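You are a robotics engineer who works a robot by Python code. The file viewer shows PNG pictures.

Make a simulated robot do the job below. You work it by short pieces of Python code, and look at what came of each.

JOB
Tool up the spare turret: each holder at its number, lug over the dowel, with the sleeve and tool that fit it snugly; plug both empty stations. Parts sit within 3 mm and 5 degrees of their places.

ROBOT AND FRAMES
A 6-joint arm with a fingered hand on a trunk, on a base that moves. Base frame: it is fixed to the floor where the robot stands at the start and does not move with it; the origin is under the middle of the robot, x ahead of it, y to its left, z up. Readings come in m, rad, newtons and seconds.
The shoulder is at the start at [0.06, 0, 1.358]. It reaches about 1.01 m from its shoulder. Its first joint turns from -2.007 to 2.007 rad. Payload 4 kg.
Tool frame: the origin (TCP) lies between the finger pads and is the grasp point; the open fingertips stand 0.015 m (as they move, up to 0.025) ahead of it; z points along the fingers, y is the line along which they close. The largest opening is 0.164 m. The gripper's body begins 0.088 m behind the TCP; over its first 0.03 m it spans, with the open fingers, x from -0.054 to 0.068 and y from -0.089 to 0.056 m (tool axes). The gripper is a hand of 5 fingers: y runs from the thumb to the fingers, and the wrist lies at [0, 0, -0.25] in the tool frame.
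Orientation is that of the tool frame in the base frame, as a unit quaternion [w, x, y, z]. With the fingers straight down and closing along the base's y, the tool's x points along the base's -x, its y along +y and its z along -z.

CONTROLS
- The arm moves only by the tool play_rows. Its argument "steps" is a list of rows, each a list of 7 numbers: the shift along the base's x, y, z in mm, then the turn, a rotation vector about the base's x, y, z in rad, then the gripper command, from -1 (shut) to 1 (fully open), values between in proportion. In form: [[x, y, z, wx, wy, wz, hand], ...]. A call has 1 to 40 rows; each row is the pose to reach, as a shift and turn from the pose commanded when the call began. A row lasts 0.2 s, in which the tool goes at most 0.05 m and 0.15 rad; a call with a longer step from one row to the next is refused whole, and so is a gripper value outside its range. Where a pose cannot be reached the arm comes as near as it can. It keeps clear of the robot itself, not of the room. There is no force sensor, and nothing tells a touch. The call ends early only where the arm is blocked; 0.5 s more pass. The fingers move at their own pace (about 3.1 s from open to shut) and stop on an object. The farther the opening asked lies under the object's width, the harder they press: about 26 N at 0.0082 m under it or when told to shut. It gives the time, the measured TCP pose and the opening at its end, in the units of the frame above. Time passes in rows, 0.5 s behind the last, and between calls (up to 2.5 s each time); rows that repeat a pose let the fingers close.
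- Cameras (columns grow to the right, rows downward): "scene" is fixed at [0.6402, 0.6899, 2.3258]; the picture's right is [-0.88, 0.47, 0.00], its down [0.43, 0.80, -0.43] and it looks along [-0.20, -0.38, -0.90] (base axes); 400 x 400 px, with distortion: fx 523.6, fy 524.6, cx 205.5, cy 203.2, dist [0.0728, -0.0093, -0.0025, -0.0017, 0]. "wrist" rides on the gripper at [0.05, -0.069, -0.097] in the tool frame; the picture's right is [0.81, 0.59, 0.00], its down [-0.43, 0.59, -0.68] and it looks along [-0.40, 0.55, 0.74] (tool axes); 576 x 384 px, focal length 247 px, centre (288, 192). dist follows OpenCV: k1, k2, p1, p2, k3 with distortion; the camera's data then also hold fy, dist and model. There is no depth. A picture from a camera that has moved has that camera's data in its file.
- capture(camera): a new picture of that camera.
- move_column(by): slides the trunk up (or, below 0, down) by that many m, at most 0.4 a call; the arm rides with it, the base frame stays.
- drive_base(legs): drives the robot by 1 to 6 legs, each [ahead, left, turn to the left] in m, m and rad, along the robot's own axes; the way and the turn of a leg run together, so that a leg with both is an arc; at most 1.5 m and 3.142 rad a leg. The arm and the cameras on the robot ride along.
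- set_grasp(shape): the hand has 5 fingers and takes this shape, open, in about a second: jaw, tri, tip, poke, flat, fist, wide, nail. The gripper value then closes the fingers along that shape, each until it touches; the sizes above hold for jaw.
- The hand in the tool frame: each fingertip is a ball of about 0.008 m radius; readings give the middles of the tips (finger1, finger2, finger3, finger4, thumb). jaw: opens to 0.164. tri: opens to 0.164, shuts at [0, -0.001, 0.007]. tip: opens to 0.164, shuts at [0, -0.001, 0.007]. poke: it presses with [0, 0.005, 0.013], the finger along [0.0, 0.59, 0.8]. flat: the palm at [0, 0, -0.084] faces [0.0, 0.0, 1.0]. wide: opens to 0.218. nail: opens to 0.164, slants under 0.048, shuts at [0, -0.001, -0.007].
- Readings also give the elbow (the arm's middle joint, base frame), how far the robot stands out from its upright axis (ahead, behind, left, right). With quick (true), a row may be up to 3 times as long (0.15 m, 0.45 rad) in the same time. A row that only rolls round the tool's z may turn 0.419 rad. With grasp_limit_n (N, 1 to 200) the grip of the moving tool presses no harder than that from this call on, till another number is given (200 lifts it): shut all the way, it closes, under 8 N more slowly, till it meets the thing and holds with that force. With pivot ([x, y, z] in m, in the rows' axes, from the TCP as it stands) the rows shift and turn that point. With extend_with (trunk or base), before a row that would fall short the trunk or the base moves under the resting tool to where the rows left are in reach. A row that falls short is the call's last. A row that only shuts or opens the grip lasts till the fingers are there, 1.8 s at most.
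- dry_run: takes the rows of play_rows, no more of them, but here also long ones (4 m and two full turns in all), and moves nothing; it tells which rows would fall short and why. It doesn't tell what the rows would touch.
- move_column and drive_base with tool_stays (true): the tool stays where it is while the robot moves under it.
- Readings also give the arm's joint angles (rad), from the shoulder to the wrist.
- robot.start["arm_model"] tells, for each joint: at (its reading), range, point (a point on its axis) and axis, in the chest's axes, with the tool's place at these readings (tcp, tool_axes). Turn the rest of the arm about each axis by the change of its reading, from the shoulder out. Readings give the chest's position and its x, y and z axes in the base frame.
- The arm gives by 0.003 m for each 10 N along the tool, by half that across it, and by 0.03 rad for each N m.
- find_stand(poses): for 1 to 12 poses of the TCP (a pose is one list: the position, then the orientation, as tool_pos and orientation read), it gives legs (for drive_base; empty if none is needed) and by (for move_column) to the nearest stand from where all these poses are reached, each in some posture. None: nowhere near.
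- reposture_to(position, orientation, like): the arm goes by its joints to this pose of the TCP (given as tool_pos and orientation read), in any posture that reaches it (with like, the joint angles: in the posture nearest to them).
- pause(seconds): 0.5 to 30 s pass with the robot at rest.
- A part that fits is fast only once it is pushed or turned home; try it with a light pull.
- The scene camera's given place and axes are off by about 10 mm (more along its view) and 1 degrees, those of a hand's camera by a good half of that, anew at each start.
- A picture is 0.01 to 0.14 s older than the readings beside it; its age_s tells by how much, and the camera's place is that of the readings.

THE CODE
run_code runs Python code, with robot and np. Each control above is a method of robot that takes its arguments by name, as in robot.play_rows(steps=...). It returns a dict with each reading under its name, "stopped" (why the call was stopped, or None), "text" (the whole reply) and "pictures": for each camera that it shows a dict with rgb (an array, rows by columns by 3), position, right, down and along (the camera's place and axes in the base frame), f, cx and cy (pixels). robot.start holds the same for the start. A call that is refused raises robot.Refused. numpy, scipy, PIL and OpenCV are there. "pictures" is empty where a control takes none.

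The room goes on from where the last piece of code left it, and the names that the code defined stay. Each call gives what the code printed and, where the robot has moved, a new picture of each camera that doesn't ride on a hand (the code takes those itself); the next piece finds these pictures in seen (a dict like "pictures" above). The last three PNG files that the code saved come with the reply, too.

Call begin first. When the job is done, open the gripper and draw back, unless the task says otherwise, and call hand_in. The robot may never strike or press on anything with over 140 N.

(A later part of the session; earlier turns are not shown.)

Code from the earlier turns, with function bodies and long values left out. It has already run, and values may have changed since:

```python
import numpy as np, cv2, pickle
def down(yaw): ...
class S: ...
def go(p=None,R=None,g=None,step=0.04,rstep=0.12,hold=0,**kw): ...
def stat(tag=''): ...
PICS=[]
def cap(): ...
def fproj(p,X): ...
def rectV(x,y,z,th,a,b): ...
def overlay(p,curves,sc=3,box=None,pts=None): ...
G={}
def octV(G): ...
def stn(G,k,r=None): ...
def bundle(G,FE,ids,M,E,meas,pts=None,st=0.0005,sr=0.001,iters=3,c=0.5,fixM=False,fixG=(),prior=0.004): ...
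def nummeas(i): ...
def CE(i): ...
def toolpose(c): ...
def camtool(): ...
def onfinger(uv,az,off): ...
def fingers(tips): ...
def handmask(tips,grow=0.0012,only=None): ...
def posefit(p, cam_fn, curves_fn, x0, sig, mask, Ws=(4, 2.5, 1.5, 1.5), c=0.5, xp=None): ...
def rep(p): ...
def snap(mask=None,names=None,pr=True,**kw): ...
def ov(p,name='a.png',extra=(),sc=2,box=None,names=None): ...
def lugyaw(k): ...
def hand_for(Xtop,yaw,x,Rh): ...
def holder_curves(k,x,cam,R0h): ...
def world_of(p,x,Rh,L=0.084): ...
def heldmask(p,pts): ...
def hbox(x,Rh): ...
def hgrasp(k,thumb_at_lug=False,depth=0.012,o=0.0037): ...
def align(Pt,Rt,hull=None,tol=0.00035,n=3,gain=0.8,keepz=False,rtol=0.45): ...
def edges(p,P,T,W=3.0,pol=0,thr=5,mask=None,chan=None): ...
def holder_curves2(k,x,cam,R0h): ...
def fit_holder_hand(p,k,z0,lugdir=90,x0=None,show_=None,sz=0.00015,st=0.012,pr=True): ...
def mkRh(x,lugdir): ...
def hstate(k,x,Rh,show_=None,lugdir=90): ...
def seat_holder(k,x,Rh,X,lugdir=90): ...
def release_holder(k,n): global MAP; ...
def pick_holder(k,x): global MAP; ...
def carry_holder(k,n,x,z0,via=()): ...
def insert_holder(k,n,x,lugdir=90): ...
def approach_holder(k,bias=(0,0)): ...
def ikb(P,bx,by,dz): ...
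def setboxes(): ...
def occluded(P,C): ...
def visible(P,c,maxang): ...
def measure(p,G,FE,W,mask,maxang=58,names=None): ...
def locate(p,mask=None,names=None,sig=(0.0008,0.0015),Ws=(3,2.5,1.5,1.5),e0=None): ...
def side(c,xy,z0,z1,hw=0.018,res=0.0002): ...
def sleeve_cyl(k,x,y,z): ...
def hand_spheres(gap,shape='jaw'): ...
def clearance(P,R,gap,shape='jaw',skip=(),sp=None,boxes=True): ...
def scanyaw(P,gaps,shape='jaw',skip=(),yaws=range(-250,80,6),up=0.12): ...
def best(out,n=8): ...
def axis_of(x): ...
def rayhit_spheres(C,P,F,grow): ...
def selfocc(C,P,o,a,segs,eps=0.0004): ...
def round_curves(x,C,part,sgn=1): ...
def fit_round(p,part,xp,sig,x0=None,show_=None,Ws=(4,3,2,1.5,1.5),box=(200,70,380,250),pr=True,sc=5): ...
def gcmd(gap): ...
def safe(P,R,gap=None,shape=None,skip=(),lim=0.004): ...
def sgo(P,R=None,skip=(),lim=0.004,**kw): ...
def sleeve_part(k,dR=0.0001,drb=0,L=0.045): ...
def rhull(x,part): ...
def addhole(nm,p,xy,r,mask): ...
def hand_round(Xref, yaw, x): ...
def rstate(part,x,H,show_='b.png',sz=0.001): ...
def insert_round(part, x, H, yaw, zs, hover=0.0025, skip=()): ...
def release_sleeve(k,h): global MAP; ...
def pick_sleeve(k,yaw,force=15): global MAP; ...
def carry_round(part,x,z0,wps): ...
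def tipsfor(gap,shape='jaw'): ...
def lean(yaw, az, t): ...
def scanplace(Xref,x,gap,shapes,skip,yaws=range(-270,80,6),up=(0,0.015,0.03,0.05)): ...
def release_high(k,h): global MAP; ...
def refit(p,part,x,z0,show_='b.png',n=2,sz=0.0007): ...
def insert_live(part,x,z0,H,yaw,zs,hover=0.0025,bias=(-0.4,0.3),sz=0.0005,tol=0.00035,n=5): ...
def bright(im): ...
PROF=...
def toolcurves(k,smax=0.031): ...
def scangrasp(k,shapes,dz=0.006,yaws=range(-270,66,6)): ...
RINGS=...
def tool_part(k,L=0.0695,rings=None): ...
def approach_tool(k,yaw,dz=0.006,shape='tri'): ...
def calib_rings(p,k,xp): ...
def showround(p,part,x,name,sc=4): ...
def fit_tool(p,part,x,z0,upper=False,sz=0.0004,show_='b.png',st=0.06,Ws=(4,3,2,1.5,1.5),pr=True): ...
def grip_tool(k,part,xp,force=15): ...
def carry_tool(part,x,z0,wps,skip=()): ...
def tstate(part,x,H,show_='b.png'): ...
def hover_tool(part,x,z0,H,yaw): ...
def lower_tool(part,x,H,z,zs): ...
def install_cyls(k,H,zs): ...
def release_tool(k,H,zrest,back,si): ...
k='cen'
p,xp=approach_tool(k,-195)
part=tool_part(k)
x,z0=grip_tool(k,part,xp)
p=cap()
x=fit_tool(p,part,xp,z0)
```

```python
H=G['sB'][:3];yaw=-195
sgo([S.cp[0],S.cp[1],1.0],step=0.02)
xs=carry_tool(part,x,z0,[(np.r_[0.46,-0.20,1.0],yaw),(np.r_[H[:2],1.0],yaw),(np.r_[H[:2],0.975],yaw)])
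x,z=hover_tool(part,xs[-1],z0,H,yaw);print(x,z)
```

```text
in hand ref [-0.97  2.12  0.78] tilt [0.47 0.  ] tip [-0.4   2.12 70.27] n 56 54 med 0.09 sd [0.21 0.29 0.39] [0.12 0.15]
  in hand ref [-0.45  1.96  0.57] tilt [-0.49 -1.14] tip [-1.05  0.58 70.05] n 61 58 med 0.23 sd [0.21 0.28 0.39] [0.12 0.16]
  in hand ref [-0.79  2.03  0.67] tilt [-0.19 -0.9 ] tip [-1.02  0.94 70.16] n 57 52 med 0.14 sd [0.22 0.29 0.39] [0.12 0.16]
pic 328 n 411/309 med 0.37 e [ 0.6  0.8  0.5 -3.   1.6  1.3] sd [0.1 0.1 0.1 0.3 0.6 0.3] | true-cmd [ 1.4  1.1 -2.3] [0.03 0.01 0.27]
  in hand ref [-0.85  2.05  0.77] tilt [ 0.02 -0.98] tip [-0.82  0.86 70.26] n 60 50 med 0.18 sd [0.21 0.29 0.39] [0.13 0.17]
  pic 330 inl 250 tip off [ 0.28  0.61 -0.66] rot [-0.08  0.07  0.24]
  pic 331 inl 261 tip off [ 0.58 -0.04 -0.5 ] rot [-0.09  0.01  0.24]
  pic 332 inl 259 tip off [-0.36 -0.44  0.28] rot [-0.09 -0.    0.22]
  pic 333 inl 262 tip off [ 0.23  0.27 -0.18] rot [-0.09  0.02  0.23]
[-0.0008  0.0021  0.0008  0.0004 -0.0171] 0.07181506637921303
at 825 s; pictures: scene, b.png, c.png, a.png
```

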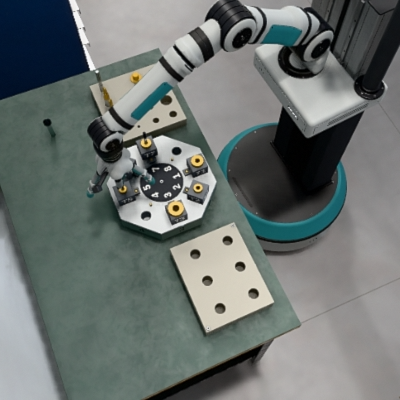

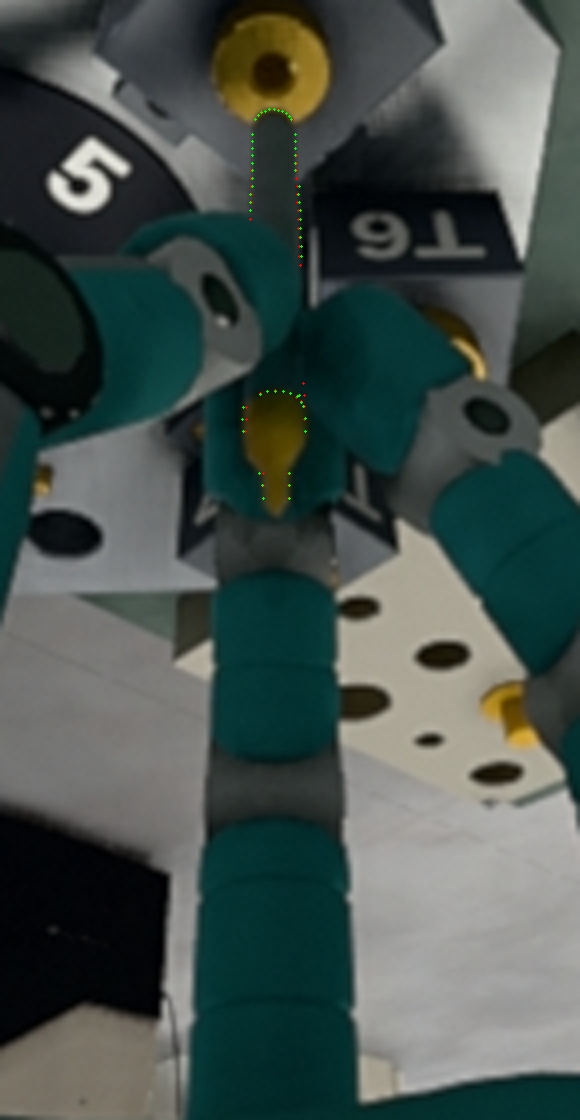

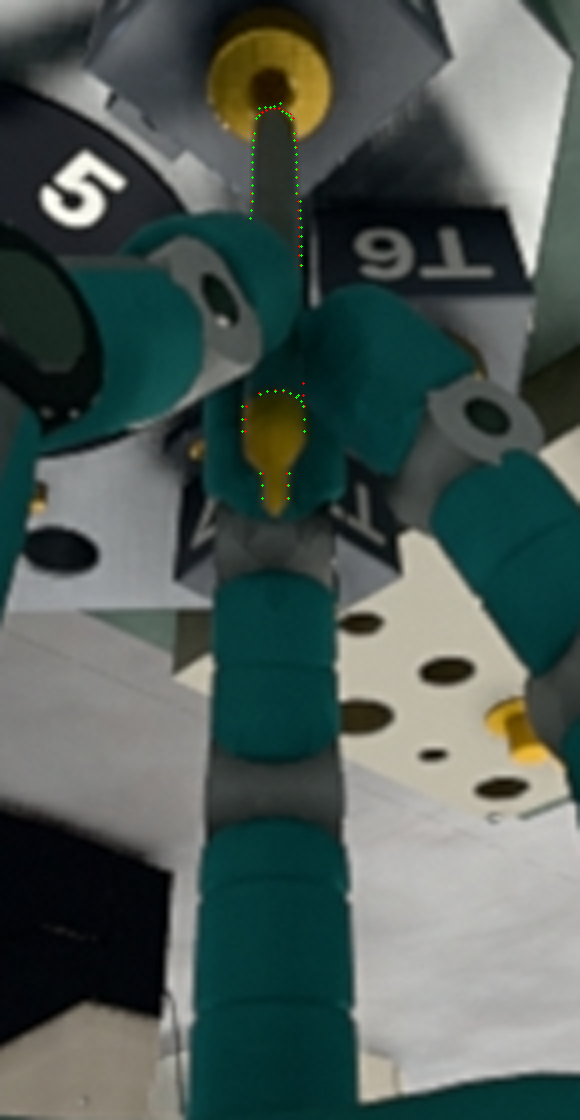

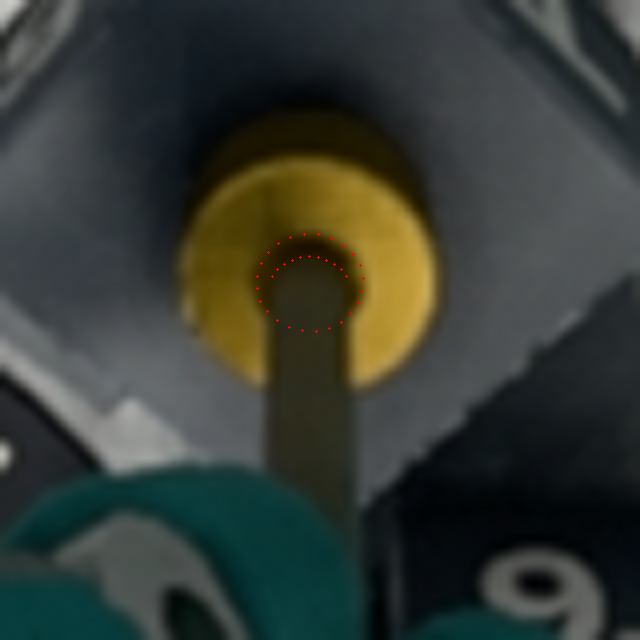

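```python
ok,z=lower_tool(part,x,H,z,[0.0675,0.0645,0.058]);print(ok,z);stat()
```

```text
pic 334 inl 252 ref-H mm [ 0.2  0.2 67.5] true-cmd [ 2.1  0.5 -2.4] slip [ 0.  -0.1 -0.1] [0.  0.1]
   pic 335 inl 259 ref-H mm [ 0.1  0.4 64.8] true-cmd [ 2.   0.6 -2.1] slip [-0.  -0.1 -0. ] [0.  0.1]
   pic 336 inl 241 ref-H mm [ 0.1  0.3 58.4] true-cmd [ 2.1  0.5 -1.7] slip [ 0.  -0.1  0.3] [0.1 0.1]
True 0.05839104062683076
 pos [ 0.5205 -0.0586  0.9383] err mm [ 1.7  0.5 -0.3] rot err deg [ 0.   -0.06  0.27] gap 0.0038 j [-0.093, 0.843, 0.0, 1.241, -0.016, 1.061, 1.932] t 828.1
at 828 s; pictures: scene, b.png
```

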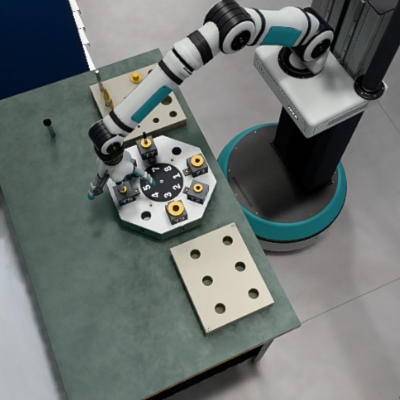

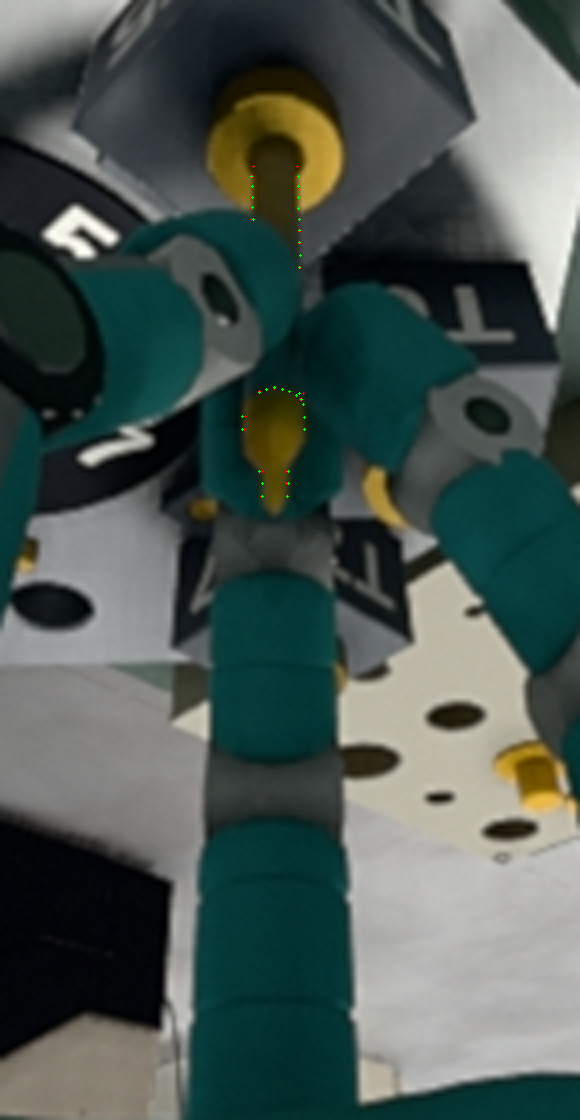

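```python
ok,z=lower_tool(part,x,H,z,[0.048,0.038,0.028,0.024,0.022,0.0205,0.019]);print(ok,z);stat()
```

```text
pic 337 inl 194 ref-H mm [-0.   0.3 47.7] true-cmd [ 1.9  0.5 -2. ] slip [ 0.  -0.1  0.1] [0.2 0.2]
   pic 338 inl 183 ref-H mm [ 0.3  0.3 38. ] true-cmd [ 2.2  0.6 -2. ] slip [ 0.3 -0.  -0.1] [-0. -0.]
   pic 339 inl 144 ref-H mm [-0.3 -0.5 27.8] true-cmd [ 1.7 -0.3 -2.1] slip [ 0.4  0.1 -0.3] [-0.3 -0.2]
   pic 340 inl 128 ref-H mm [ 0.3  0.6 23.7] true-cmd [ 2.2  0.8 -2.4] slip [ 0.4  0.1 -0.4] [-0.2 -0.2]
   pic 341 inl 119 ref-H mm [ 0.7  0.6 22.5] true-cmd [ 2.6  0.8 -1.9] slip [ 0.5  0.2 -0.1] [-0.3 -0.2]
   pic 342 inl 110 ref-H mm [ 0.4  0.3 20.7] true-cmd [ 2.4  0.6 -1.7] slip [ 0.6  0.4 -0.5] [-0.2 -0.2]
   pic 343 inl 117 ref-H mm [-0.1  0.8 20.3] true-cmd [ 1.9  1.  -0.4] slip [ 0.6  0.4 -0.7] [-0.2 -0.2]
True 0.020306562610098222
 pos [ 0.5193 -0.0597  0.8993] err mm [ 0.5 -0.6  0.1] rot err deg [-0.01 -0.17  0.27] gap 0.0048 j [-0.093, 0.897, 0.0, 1.246, -0.017, 1.0, 1.934] t 835.3
at 835 s; pictures: scene, b.png
```

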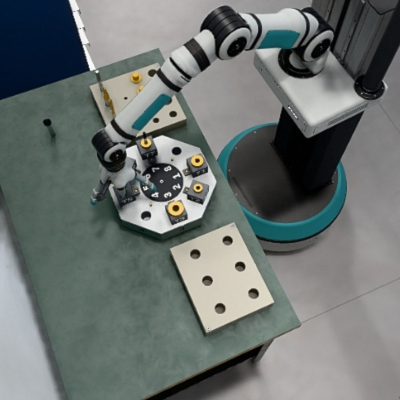

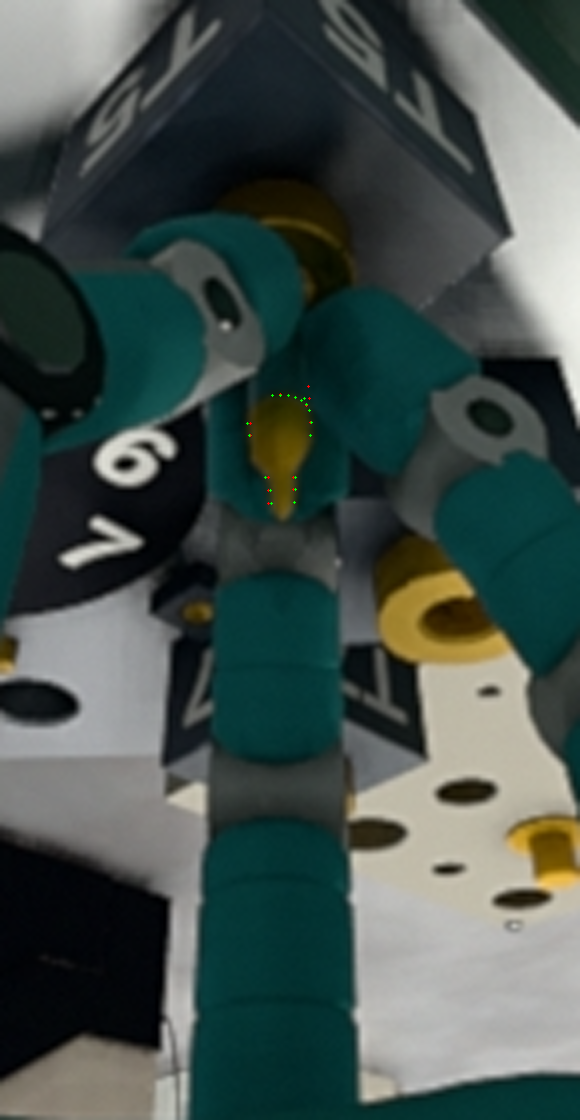

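```python
p=release_tool('cen',H,0.0205,0.001,'siB')
```

```text
pos [ 0.5195 -0.0603  0.8993] err mm [ 0.7 -1.2 -0.9] rot err deg [-0.01 -0.17  0.27] gap 0.0047 j [-0.091, 0.897, 0.0, 1.246, -0.017, 1.002, 1.932] t 835.8
 pos [ 0.5189 -0.0593  0.8989] err mm [ 0.1 -0.2 -1.3] rot err deg [ 0.   -0.06  0.27] gap 0.022 j [-0.091, 0.897, 0.0, 1.248, -0.017, 1.0, 1.932] t 838.3
 pos [ 0.5186 -0.0601  0.9667] err mm [-0.2 -1.   0.4] rot err deg [-0.01 -0.17  0.27] gap 0.022 j [-0.093, 0.805, 0.0, 1.232, -0.016, 1.107, 1.93] t 840.6
pic 345 n 429/303 med 0.38 e [-0.2  0.5 -0.7 -1.7  0.9  0.6] sd [0.1 0.1 0.1 0.3 0.6 0.3] | true-cmd [ 1.3  0.4 -1. ] [-0.11  0.06  0.31]
at 841 s; pictures: scene, a.png
```

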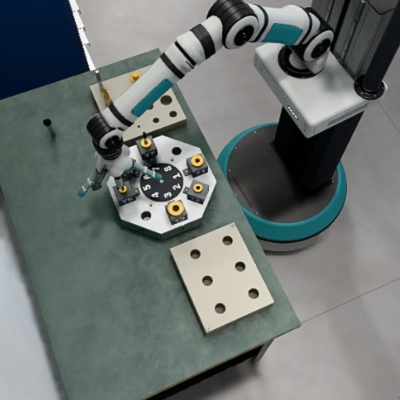

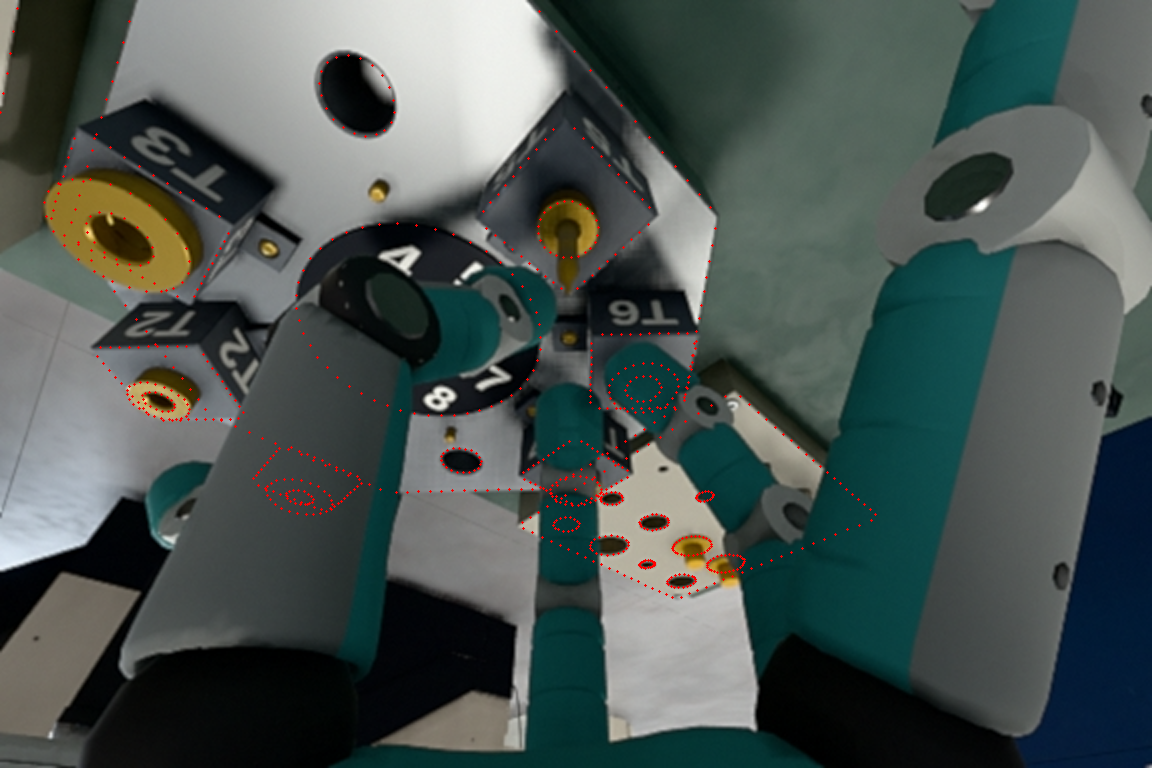

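```python
k='drill';sgo([S.cp[0],S.cp[1],1.0])
p,xp=approach_tool(k,-186)
print(RINGS[k]);calib_rings(p,k,xp);part=tool_part(k);showround(p,part,xp,'b.png')
```

```text
pic 346 inl 122 off mm [ 1.84  0.83 -1.81] deg [0.14 0.03 0.08]
  pic 347 inl 123 off mm [-0.34  0.02 -0.03] deg [0.09 0.01 0.13]
  pic 348 inl 78 off mm [-0.65 -0.2  -0.26] deg [0.19 0.01 0.14]
  pic 349 inl 79 off mm [ 0.3  -0.43 -0.11] deg [0.17 0.06 0.15]
 pos [ 0.4188 -0.367   0.8268] err mm [-0.1  0.1 -0.4] rot err deg [ 0.37 -0.09  0.33] gap 0.0241 j [0.422, 0.894, 0.0, 1.47, 0.003, 0.777, 1.251] t 849.9
pre-grasp [-0.3436 -0.3976  0.8948] [0.1462 0.0325]
[(0.0059, 0, -60, 60, 1.0)]
ring 0 -> [0.0012] (8, 7)
at 850 s; pictures: scene, a.png, b.png
```

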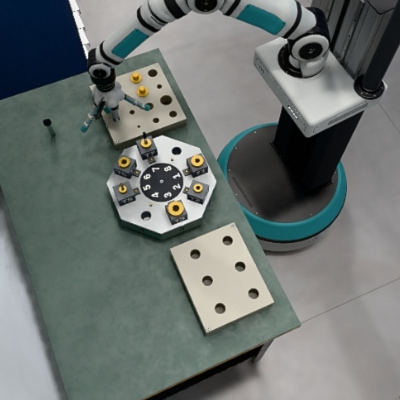

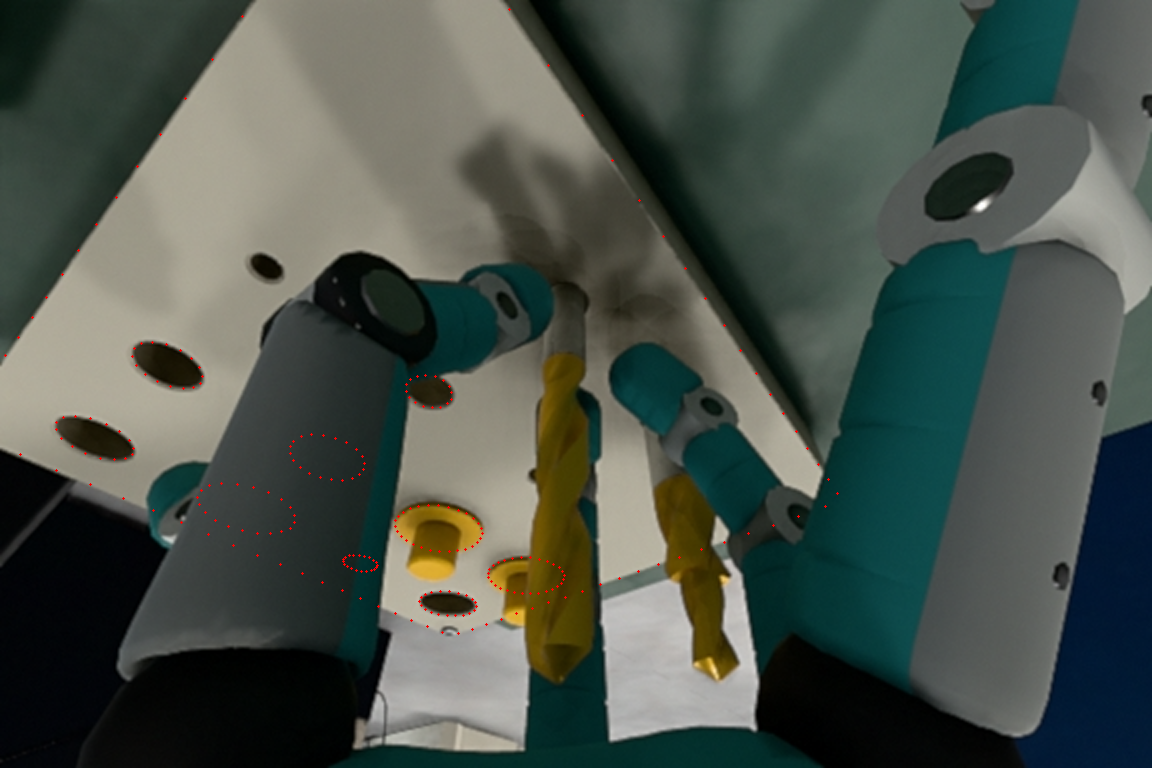

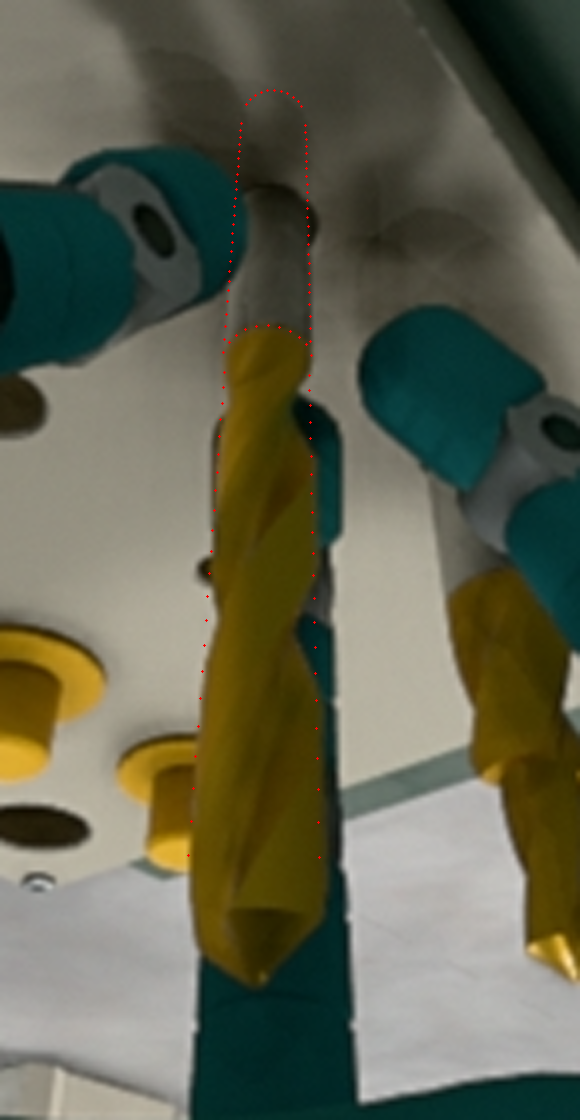

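```python
x,z0=grip_tool(k,part,xp)
go([S.cp[0],S.cp[1],0.90],step=0.01,hold=1);stat()
p=cap();x=fit_tool(p,part,xp,z0)
```

```text
pos [ 0.4187 -0.3667  0.8266] err mm [-0.2  0.4 -0.6] rot err deg [0.38 0.03 0.33] gap 0.0068 j [0.422, 0.894, 0.0, 1.47, 0.003, 0.777, 1.251] t 851.5
[[0.1004, -0.0328, -0.0003], [0.0067, 0.0091, 0.0061], [-0.0052, 0.0093, 0.0064], [-0.101, -0.0331, -0.0011], [0.0002, -0.012, 0.0068]]
pic 350 n 84/69 med 0.23 e [-0.5  0.5  1.7  1.4 -0.6  1.6] sd [0.1 0.2 0.3 0.9 1.1 0.6] | true-cmd [ 1.2  0.3 -1.8] [0.41 0.07 0.28]
z0 0.0008919344057292111
  in hand ref [ 0.17 -0.26  0.85] tilt [-1.99  2.21] tip [-2.25  2.42 70.26] n 36 21 med 0.44 sd [0.26 0.4  0.39] [0.86 1.16]
 pos [ 0.4195 -0.3681  0.8762] err mm [ 0.6 -1.  -1. ] rot err deg [ 0.37 -0.09  0.33] gap 0.0066 j [0.422, 0.803, 0.0, 1.489, 0.003, 0.848, 1.251] t 854.5
  in hand ref [-0.23 -0.63  0.82] tilt [-8.11  9.28] tip [-9.84 10.38 68.76] n 30 19 med 0.44 sd [0.33 0.54 0.4 ] [0.79 1.12]
  in hand ref [ 3.54 -4.17  0.92] tilt [-5.14  6.91] tip [-2.62  4.12 69.65] n 60 40 med 0.38 sd [0.24 0.31 0.38] [0.33 0.4 ]
 pos [ 0.4192 -0.3683  0.8979] err mm [ 0.3 -1.2 -2.1] rot err deg [0.38 0.03 0.33] gap 0.0066 j [0.422, 0.766, 0.0, 1.489, 0.003, 0.888, 1.251] t 855.8
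  in hand ref [-0.29 -0.07  1.02] tilt [ 1.55 -0.54] tip [ 1.58 -0.72 70.5 ] n 76 65 med 0.13 sd [0.22 0.27 0.37] [0.16 0.18]
at 856 s; pictures: scene, a.png, b.png
```

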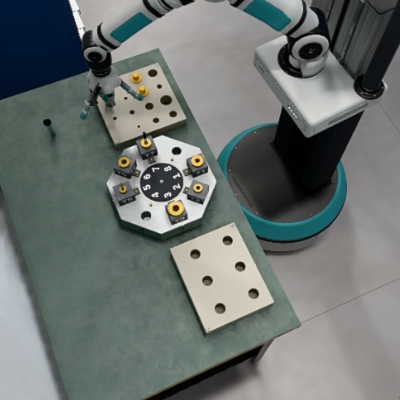

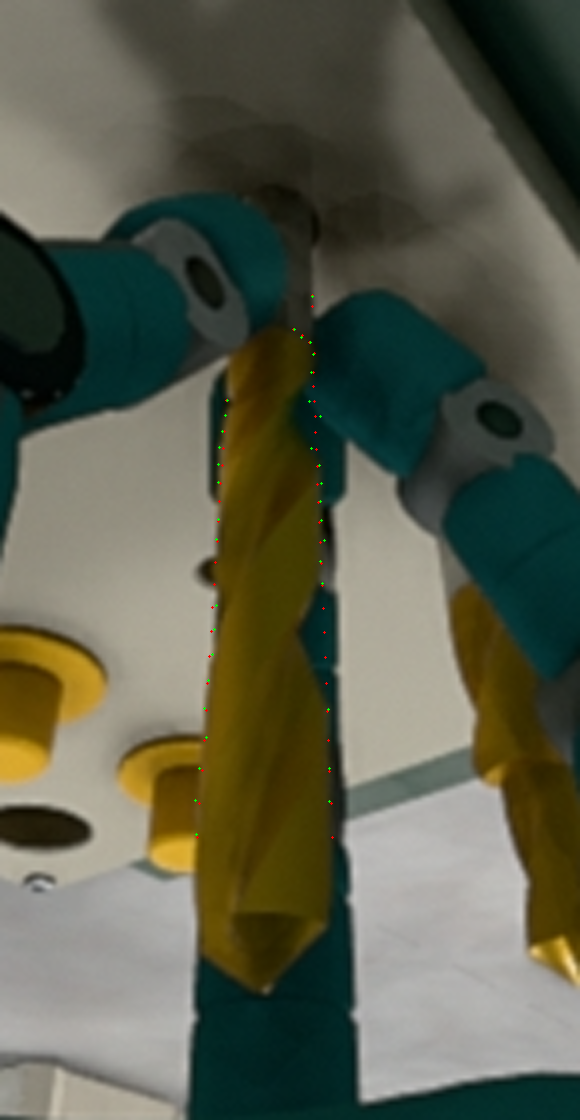

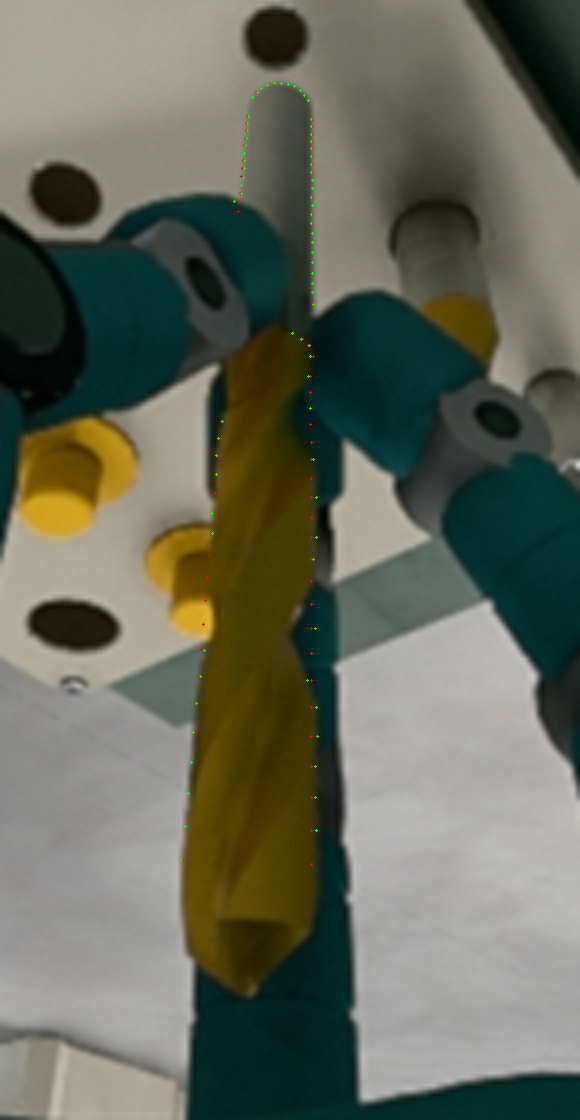

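```python
RINGS['drill']=[RINGS['drill'][0],(0.0058,-0.066,-20,60,0.7)]
r0=RINGS['drill'][0];calib_rings(p,k,x);RINGS['drill'][0]=r0
part=tool_part(k);part['curves'][0]=('l',0.0057,-0.064,-0.002,22,0.15);print(part['curves'])
x=fit_tool(p,part,x,z0,show_='c.png')
H=G['sE'][:3];yaw=-140
sgo([S.cp[0],S.cp[1],1.035],step=0.02)
xs=carry_tool(part,x,z0,[(np.r_[0.34,-0.25,1.035],-160),(np.r_[H[:2],1.035],yaw),(np.r_[H[:2],0.975],yaw)])
```

```text
ring 0.0011799559228561861 -> [0.0011] (3, 3)
ring -0.066 -> [-0.0645] None
[('l', 0.0057, -0.064, -0.002, 22, 0.15), ('c', 0.0059, np.float64(0.0011799559228561861), -60, 60, 9, 1.0, 0), ('c', 0.0058, np.float64(-0.06449212726153708), -20, 60, 9, 0.7, 0), ('l', 0.0059, 0.002, 0.016, 6, 1.0), ('l', 0.0059, 0.018, 0.0665, 20, 1.0), ('c', 0.0059, 0.0689, -60, 60, 11, 1.0, 0)]
  in hand ref [-0.33  0.06  1.09] tilt [ 1.56 -0.63] tip [ 1.56 -0.71 70.56] n 78 65 med 0.15 sd [0.22 0.29 0.37] [0.16 0.19]
  in hand ref [-0.39 -0.17  0.92] tilt [ 1.55 -0.47] tip [ 1.49 -0.74 70.39] n 84 75 med 0.14 sd [0.2  0.27 0.31] [0.14 0.17]
  in hand ref [ 0.03 -0.25  0.98] tilt [ 1.24 -0.11] tip [ 1.53 -0.39 70.46] n 77 58 med 0.30 sd [0.23 0.31 0.31] [0.16 0.19]
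  in hand ref [ 0.03 -0.2   0.98] tilt [ 1.18 -0.44] tip [ 1.46 -0.74 70.46] n 81 58 med 0.42 sd [0.23 0.31 0.32] [0.16 0.2 ]
pic 355 n 315/243 med 0.31 e [-1.   0.8  0.1 -2.  -0.1  0.6] sd [0.2 0.1 0.2 0.5 0.8 0.3] | true-cmd [-0.2  0.3 -2.7] [0.02 0.05 0.16]
at 865 s; pictures: scene, c.png, b.png, a.png
```

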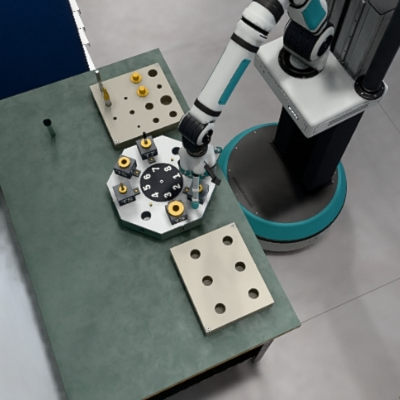

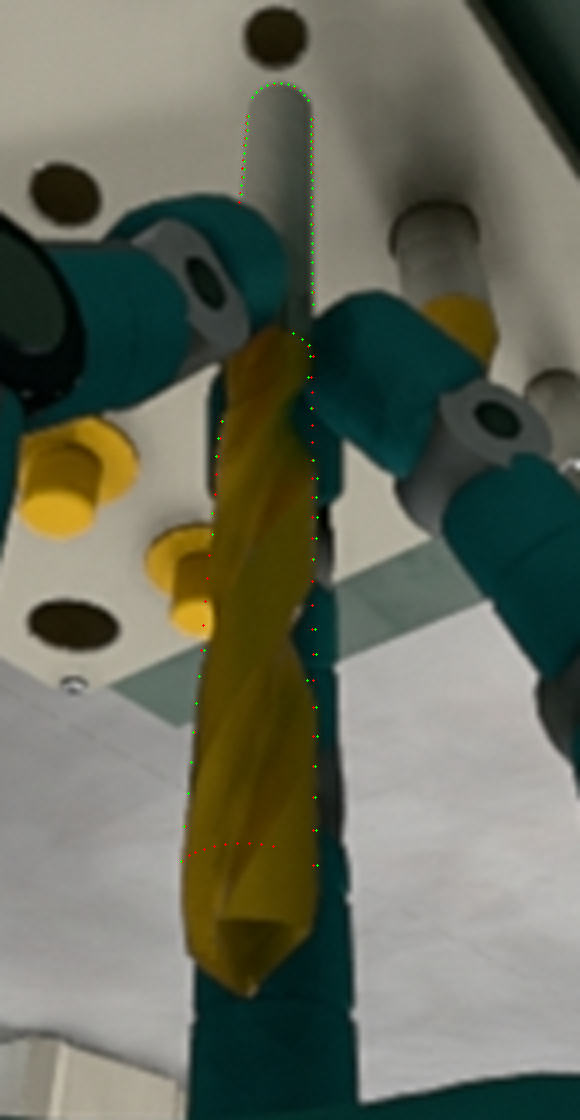

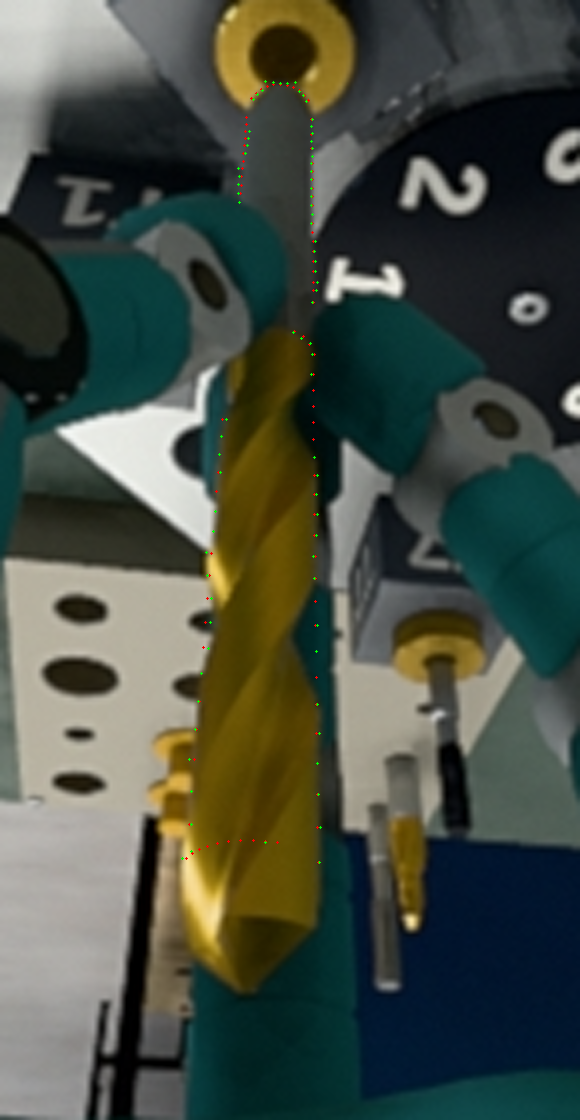

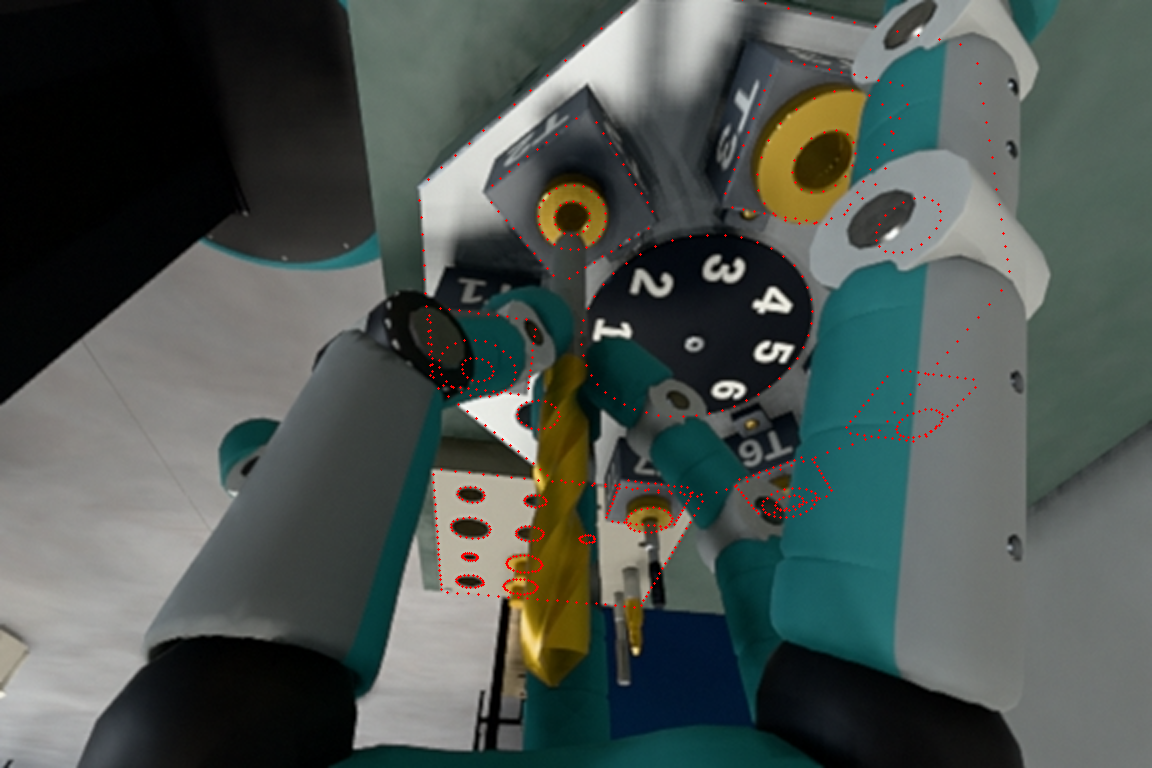

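```python
x=xs[-1];p=PICS[-1]
RINGS['drill']=[(0.0058,-0.0703,-50,10,0.7)];calib_rings(p,k,x);RINGS['drill']=[r0,RINGS['drill'][0]]
PROF['drill']=[(0.0058,-0.076,0),(0.0059,0,0.0695)]
part=tool_part(k);part['curves'][0]=('l',0.0058,-0.068,-0.002,22,0.15)
showround(p,part,x,'d.png')
x,z=hover_tool(part,x,z0,H,yaw);print(x,z)
```

```text
ring -0.0703 -> [-0.0703] (9, 9)
  in hand ref [-0.21  0.24  1.29] tilt [ 1.37 -0.67] tip [ 1.45 -0.56 70.76] n 88 70 med 0.28 sd [0.21 0.29 0.24] [0.15 0.19]
  pic 357 inl 222 tip off [ 0.6  -0.65  0.19] rot [ 0.16 -0.11  0.1 ]
  pic 358 inl 229 tip off [ 0.19 -0.25 -0.28] rot [ 0.17 -0.14  0.11]
[-0.0002  0.0002  0.0013  0.024  -0.0116] 0.07172222847462156
at 869 s; pictures: scene, d.png, c.png, a.png
```

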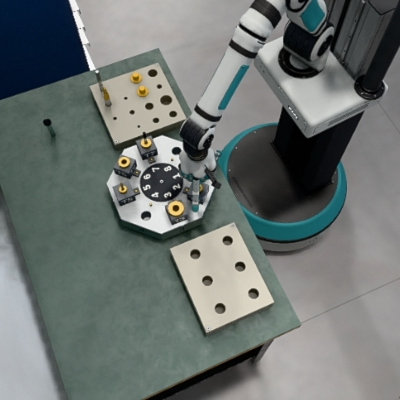

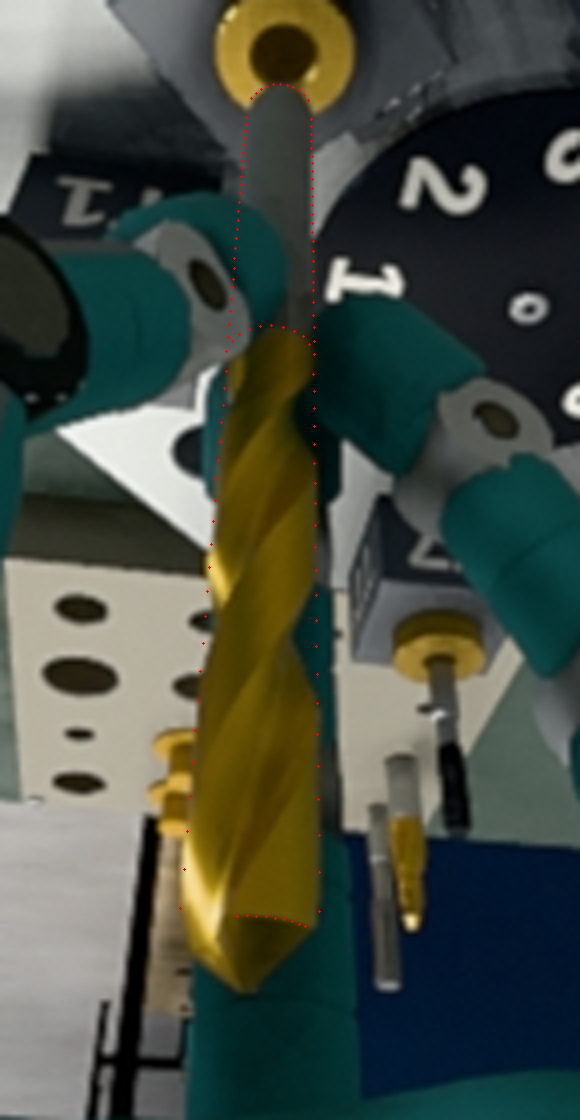

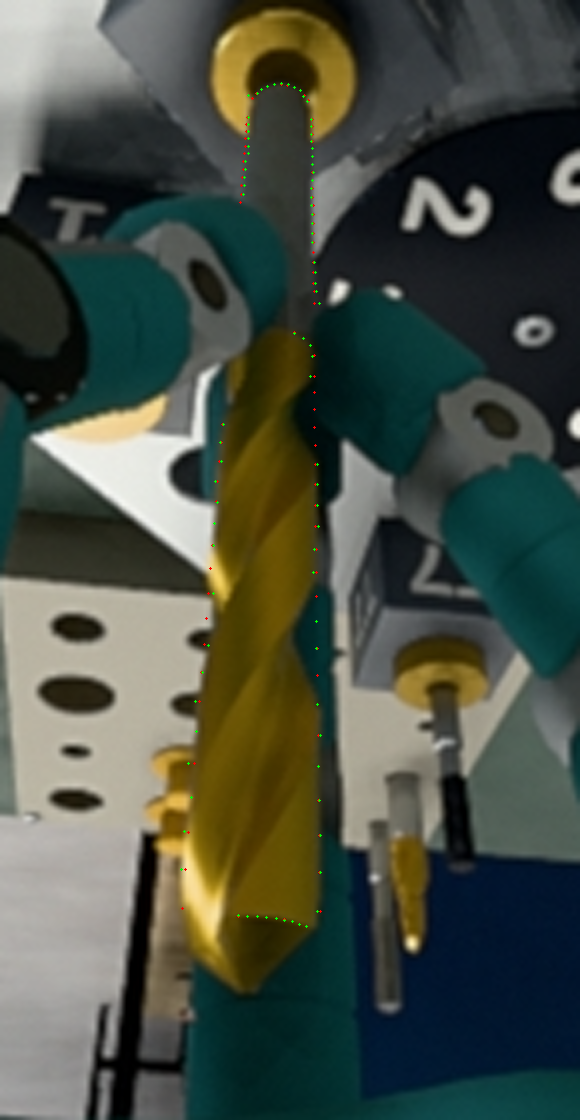

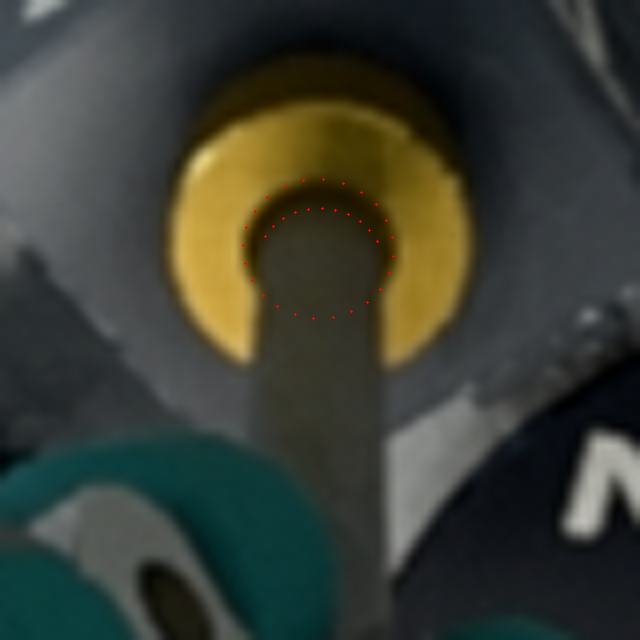

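```python
ok,z=lower_tool(part,x,H,z,[0.0675,0.0645,0.058]);print(ok,z)
if ok: ok,z=lower_tool(part,x,H,z,[0.048,0.038,0.028,0.024,0.022,0.0205,0.019]);print(ok,z)
stat()
```

```text
pic 359 inl 211 ref-H mm [ 0.1 -0.8 67.6] true-cmd [ 0.3 -0.5 -2.4] slip [ 0.1  0.2 -0.3] [-0.2 -0.1]
   pic 360 inl 214 ref-H mm [ 0.1 -0.1 64.7] true-cmd [ 0.4  0.2 -2.2] slip [ 0.3  0.2 -0.4] [-0.4 -0.3]
   pic 361 inl 207 ref-H mm [-0.  -0.9 58.2] true-cmd [ 0.2 -0.6 -2. ] slip [ 0.4  0.  -0.7] [-0.3 -0.4]
True 0.05821297009898885
   pic 362 inl 188 ref-H mm [-0.3 -0.5 48.7] true-cmd [-0.  -0.1 -1.3] slip [ 0.4 -0.  -0.4] [-0.1 -0.1]
   pic 363 inl 162 ref-H mm [ 0.3 -0.8 37.1] true-cmd [ 0.5 -0.5 -2.2] slip [ 0.5 -0.  -0.4] [-0.4 -0.4]
   pic 364 inl 131 ref-H mm [ 0.1 -0.4 27.7] true-cmd [ 0.3 -0.1 -2.5] slip [ 0.2 -0.1  0.1] [-0.1 -0.1]
   pic 365 inl 118 ref-H mm [-0.2 -0.7 24.2] true-cmd [ 0.1 -0.4 -2.3] slip [ 0.2 -0.1 -0.1] [0.1 0.1]
   pic 366 inl 124 ref-H mm [ 0.1 -0.3 22.2] true-cmd [ 0.4 -0.  -2.2] slip [0.3 0.  0.2] [-0.  0.]
   pic 367 inl 110 ref-H mm [-0.1  1.4 21.6] true-cmd [ 0.2  1.7 -1.1] slip [ 0.3 -0.  -0.1] [0.1 0. ]
   pic 368 inl 112 ref-H mm [ 0.2 -0.3 20.3] true-cmd [ 0.5 -0.   0.2] slip [ 0.3  0.  -0.8] [ 0. -0.]
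True 0.020294972555376822
 pos [0.3144 0.0457 0.9016] err mm [ 1.7 -0.4  1.4] rot err deg [-0.04  0.07  0.21] gap 0.0069 j [-0.354, 0.489, 0.0, 1.969, -0.03, 0.702, 1.25] t 883.0
at 883 s; pictures: scene, b.png
```

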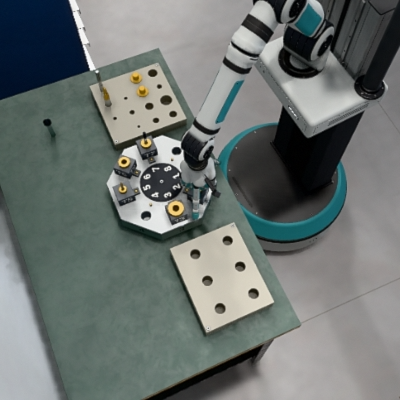

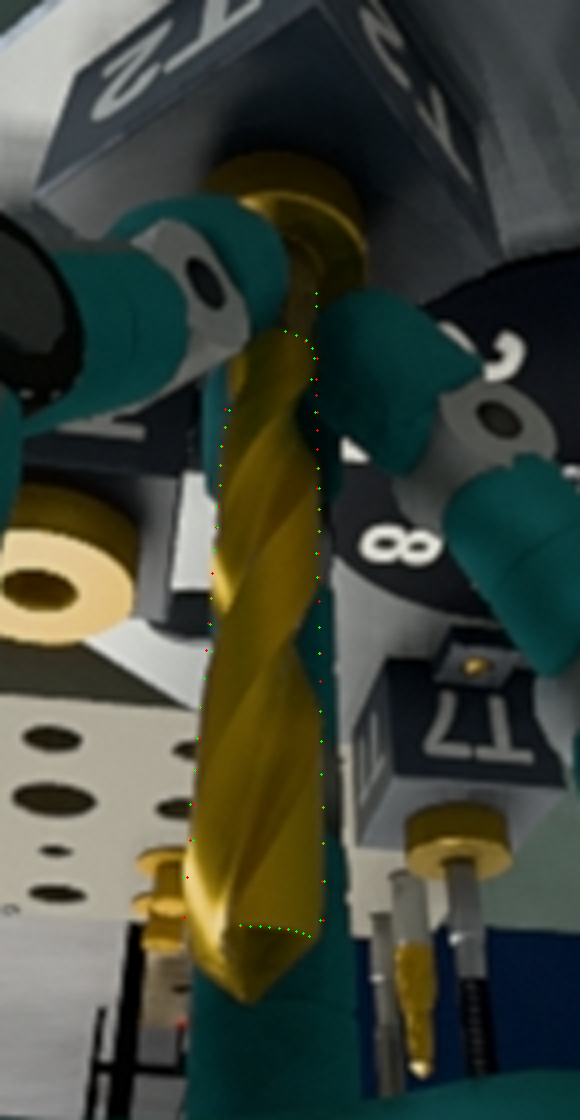

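```python
p=release_tool('drill',H,0.021,0.0018,'siE')
```

```text
pos [0.3142 0.0457 0.9018] err mm [ 1.5 -0.4 -0.2] rot err deg [-0.04  0.07  0.21] gap 0.0068 j [-0.354, 0.487, 0.0, 1.97, -0.03, 0.702, 1.248] t 883.9
 pos [0.313  0.0465 0.901 ] err mm [ 0.3  0.4 -1. ] rot err deg [-0.04  0.07  0.21] gap 0.0252 j [-0.354, 0.489, 0.0, 1.972, -0.028, 0.698, 1.25] t 886.6
 pos [0.3127 0.0457 1.0192] err mm [ 0.  -0.4 -1.6] rot err deg [-0.04  0.07  0.21] gap 0.0252 j [-0.353, 0.278, 0.0, 1.92, -0.023, 0.96, 1.239] t 890.0
pic 370 n 464/347 med 0.31 e [-1.4  1.  -0.4  0.2 -0.7  3.2] sd [0.2 0.1 0.2 0.4 0.7 0.3] | true-cmd [-0.   0.3 -1.2] [0.05 0.13 0.26]
at 890 s; pictures: scene, a.png
```

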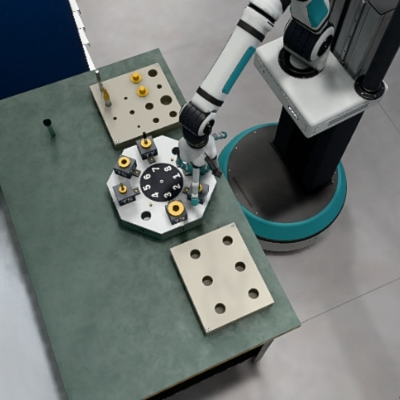

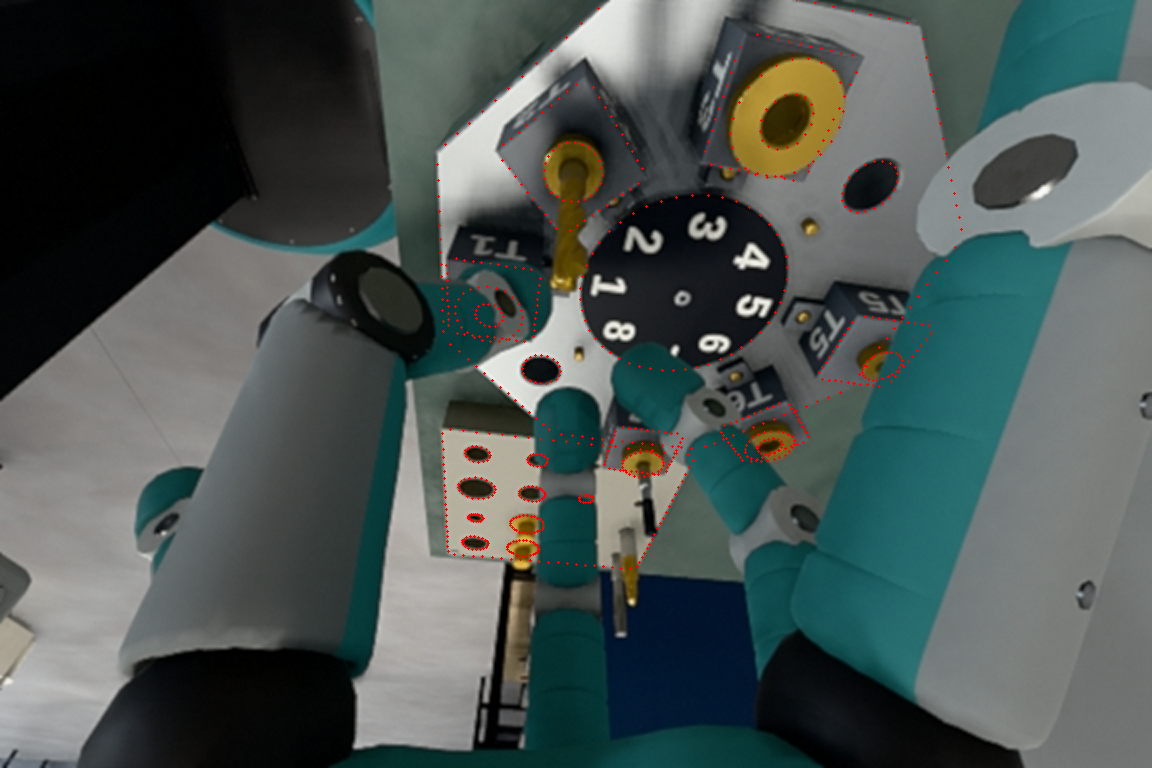

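```python
k='ream'
print([o for o in scanplace(G['sA'][:3]+[0,0,0.02],np.zeros(5),0.028,('tri','tri2'),('sA',),yaws=range(-160,-40,8),up=(0,0.015,0.03,0.05,0.07,0.09))])
print([o for o in scangrasp(k,('tri','tri2'),yaws=range(-160,-60,6))])
sgo([S.cp[0],S.cp[1],1.03]);sgo([0.40,-0.45,1.03],down(-144));sgo([0.41,-0.49,0.97])
p,xp=approach_tool(k,-144)
print(RINGS[k]);calib_rings(p,k,xp);part=tool_part(k);showround(p,part,xp,'b.png')
```

```text
[(-160, 6.1, 'drill'), (-152, 11.5, 'sE'), (-144, -0.1, 'drill'), (-136, -12.6, 'drill'), (-128, -3.8, 'drill'), (-120, 9.1, 'sE'), (-112, 15.8, 'T1'), (-104, 15.8, 'T1'), (-96, 15.8, 'T1'), (-88, 15.8, 'T1'), (-80, 15.8, 'T1'), (-72, 15.8, 'T1'), (-64, 15.8, 'T1'), (-56, 15.8, 'T1'), (-48, 15.8, 'T1')]
[(-160, 8.2, 'big'), (-154, 12.9, 'big'), (-148, 17.8, 'big'), (-142, 17.1, 'big'), (-136, 10.7, 'big'), (-130, 4.0, 'big'), (-124, -2.6, 'big'), (-118, -8.3, 'big'), (-112, -10.5, 'big'), (-106, -7.3, 'big'), (-100, -1.1, 'big'), (-94, 5.6, 'big'), (-88, 12.3, 'big'), (-82, 18.1, 'stray'), (-76, 17.9, 'big'), (-70, 12.9, 'big'), (-64, 8.1, 'big')]
  pic 371 inl 61 off mm [ 0.68  0.93 -1.56] deg [0.34 0.2  0.04]
  pic 372 inl 65 off mm [ 0.2 -0.6 -0.6] deg [-0.32 -0.01  0.02]
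  pic 373 inl 36 off mm [-0.56 -0.43  0.17] deg [-0.3   0.07  0.06]
  pic 374 inl 23 off mm [ 0.53  0.44 -1.58] deg [ 0.16 -0.04  0.01]
  pic 375 inl 36 off mm [ 0.15 -0.02  0.81] deg [ 0.17 -0.11  0.05]
 pos [ 0.41   -0.4943  0.8264] err mm [ 0.9  0.8 -2.1] rot err deg [0.41 0.15 0.09] gap 0.0269 j [0.604, 1.026, 0.0, 1.21, 0.005, 0.904, 0.337] t 902.3
pre-grasp [-0.1188 -0.1005  1.8111] [-0.2329  0.5052]
[(0.0068, -0.0685, 110, 250, 0.7), (0.0069, -0.0235, -60, 60, 0.5), (0.0066, 0.0, -60, 60, 0.5)]
ring -0.0685 -> [-0.0675] (6, 3)
ring -0.0235 -> [-0.0236] (7, 6)
ring 0.0 -> [-0.] (9, 9)
at 902 s; pictures: scene, a.png, b.png
```

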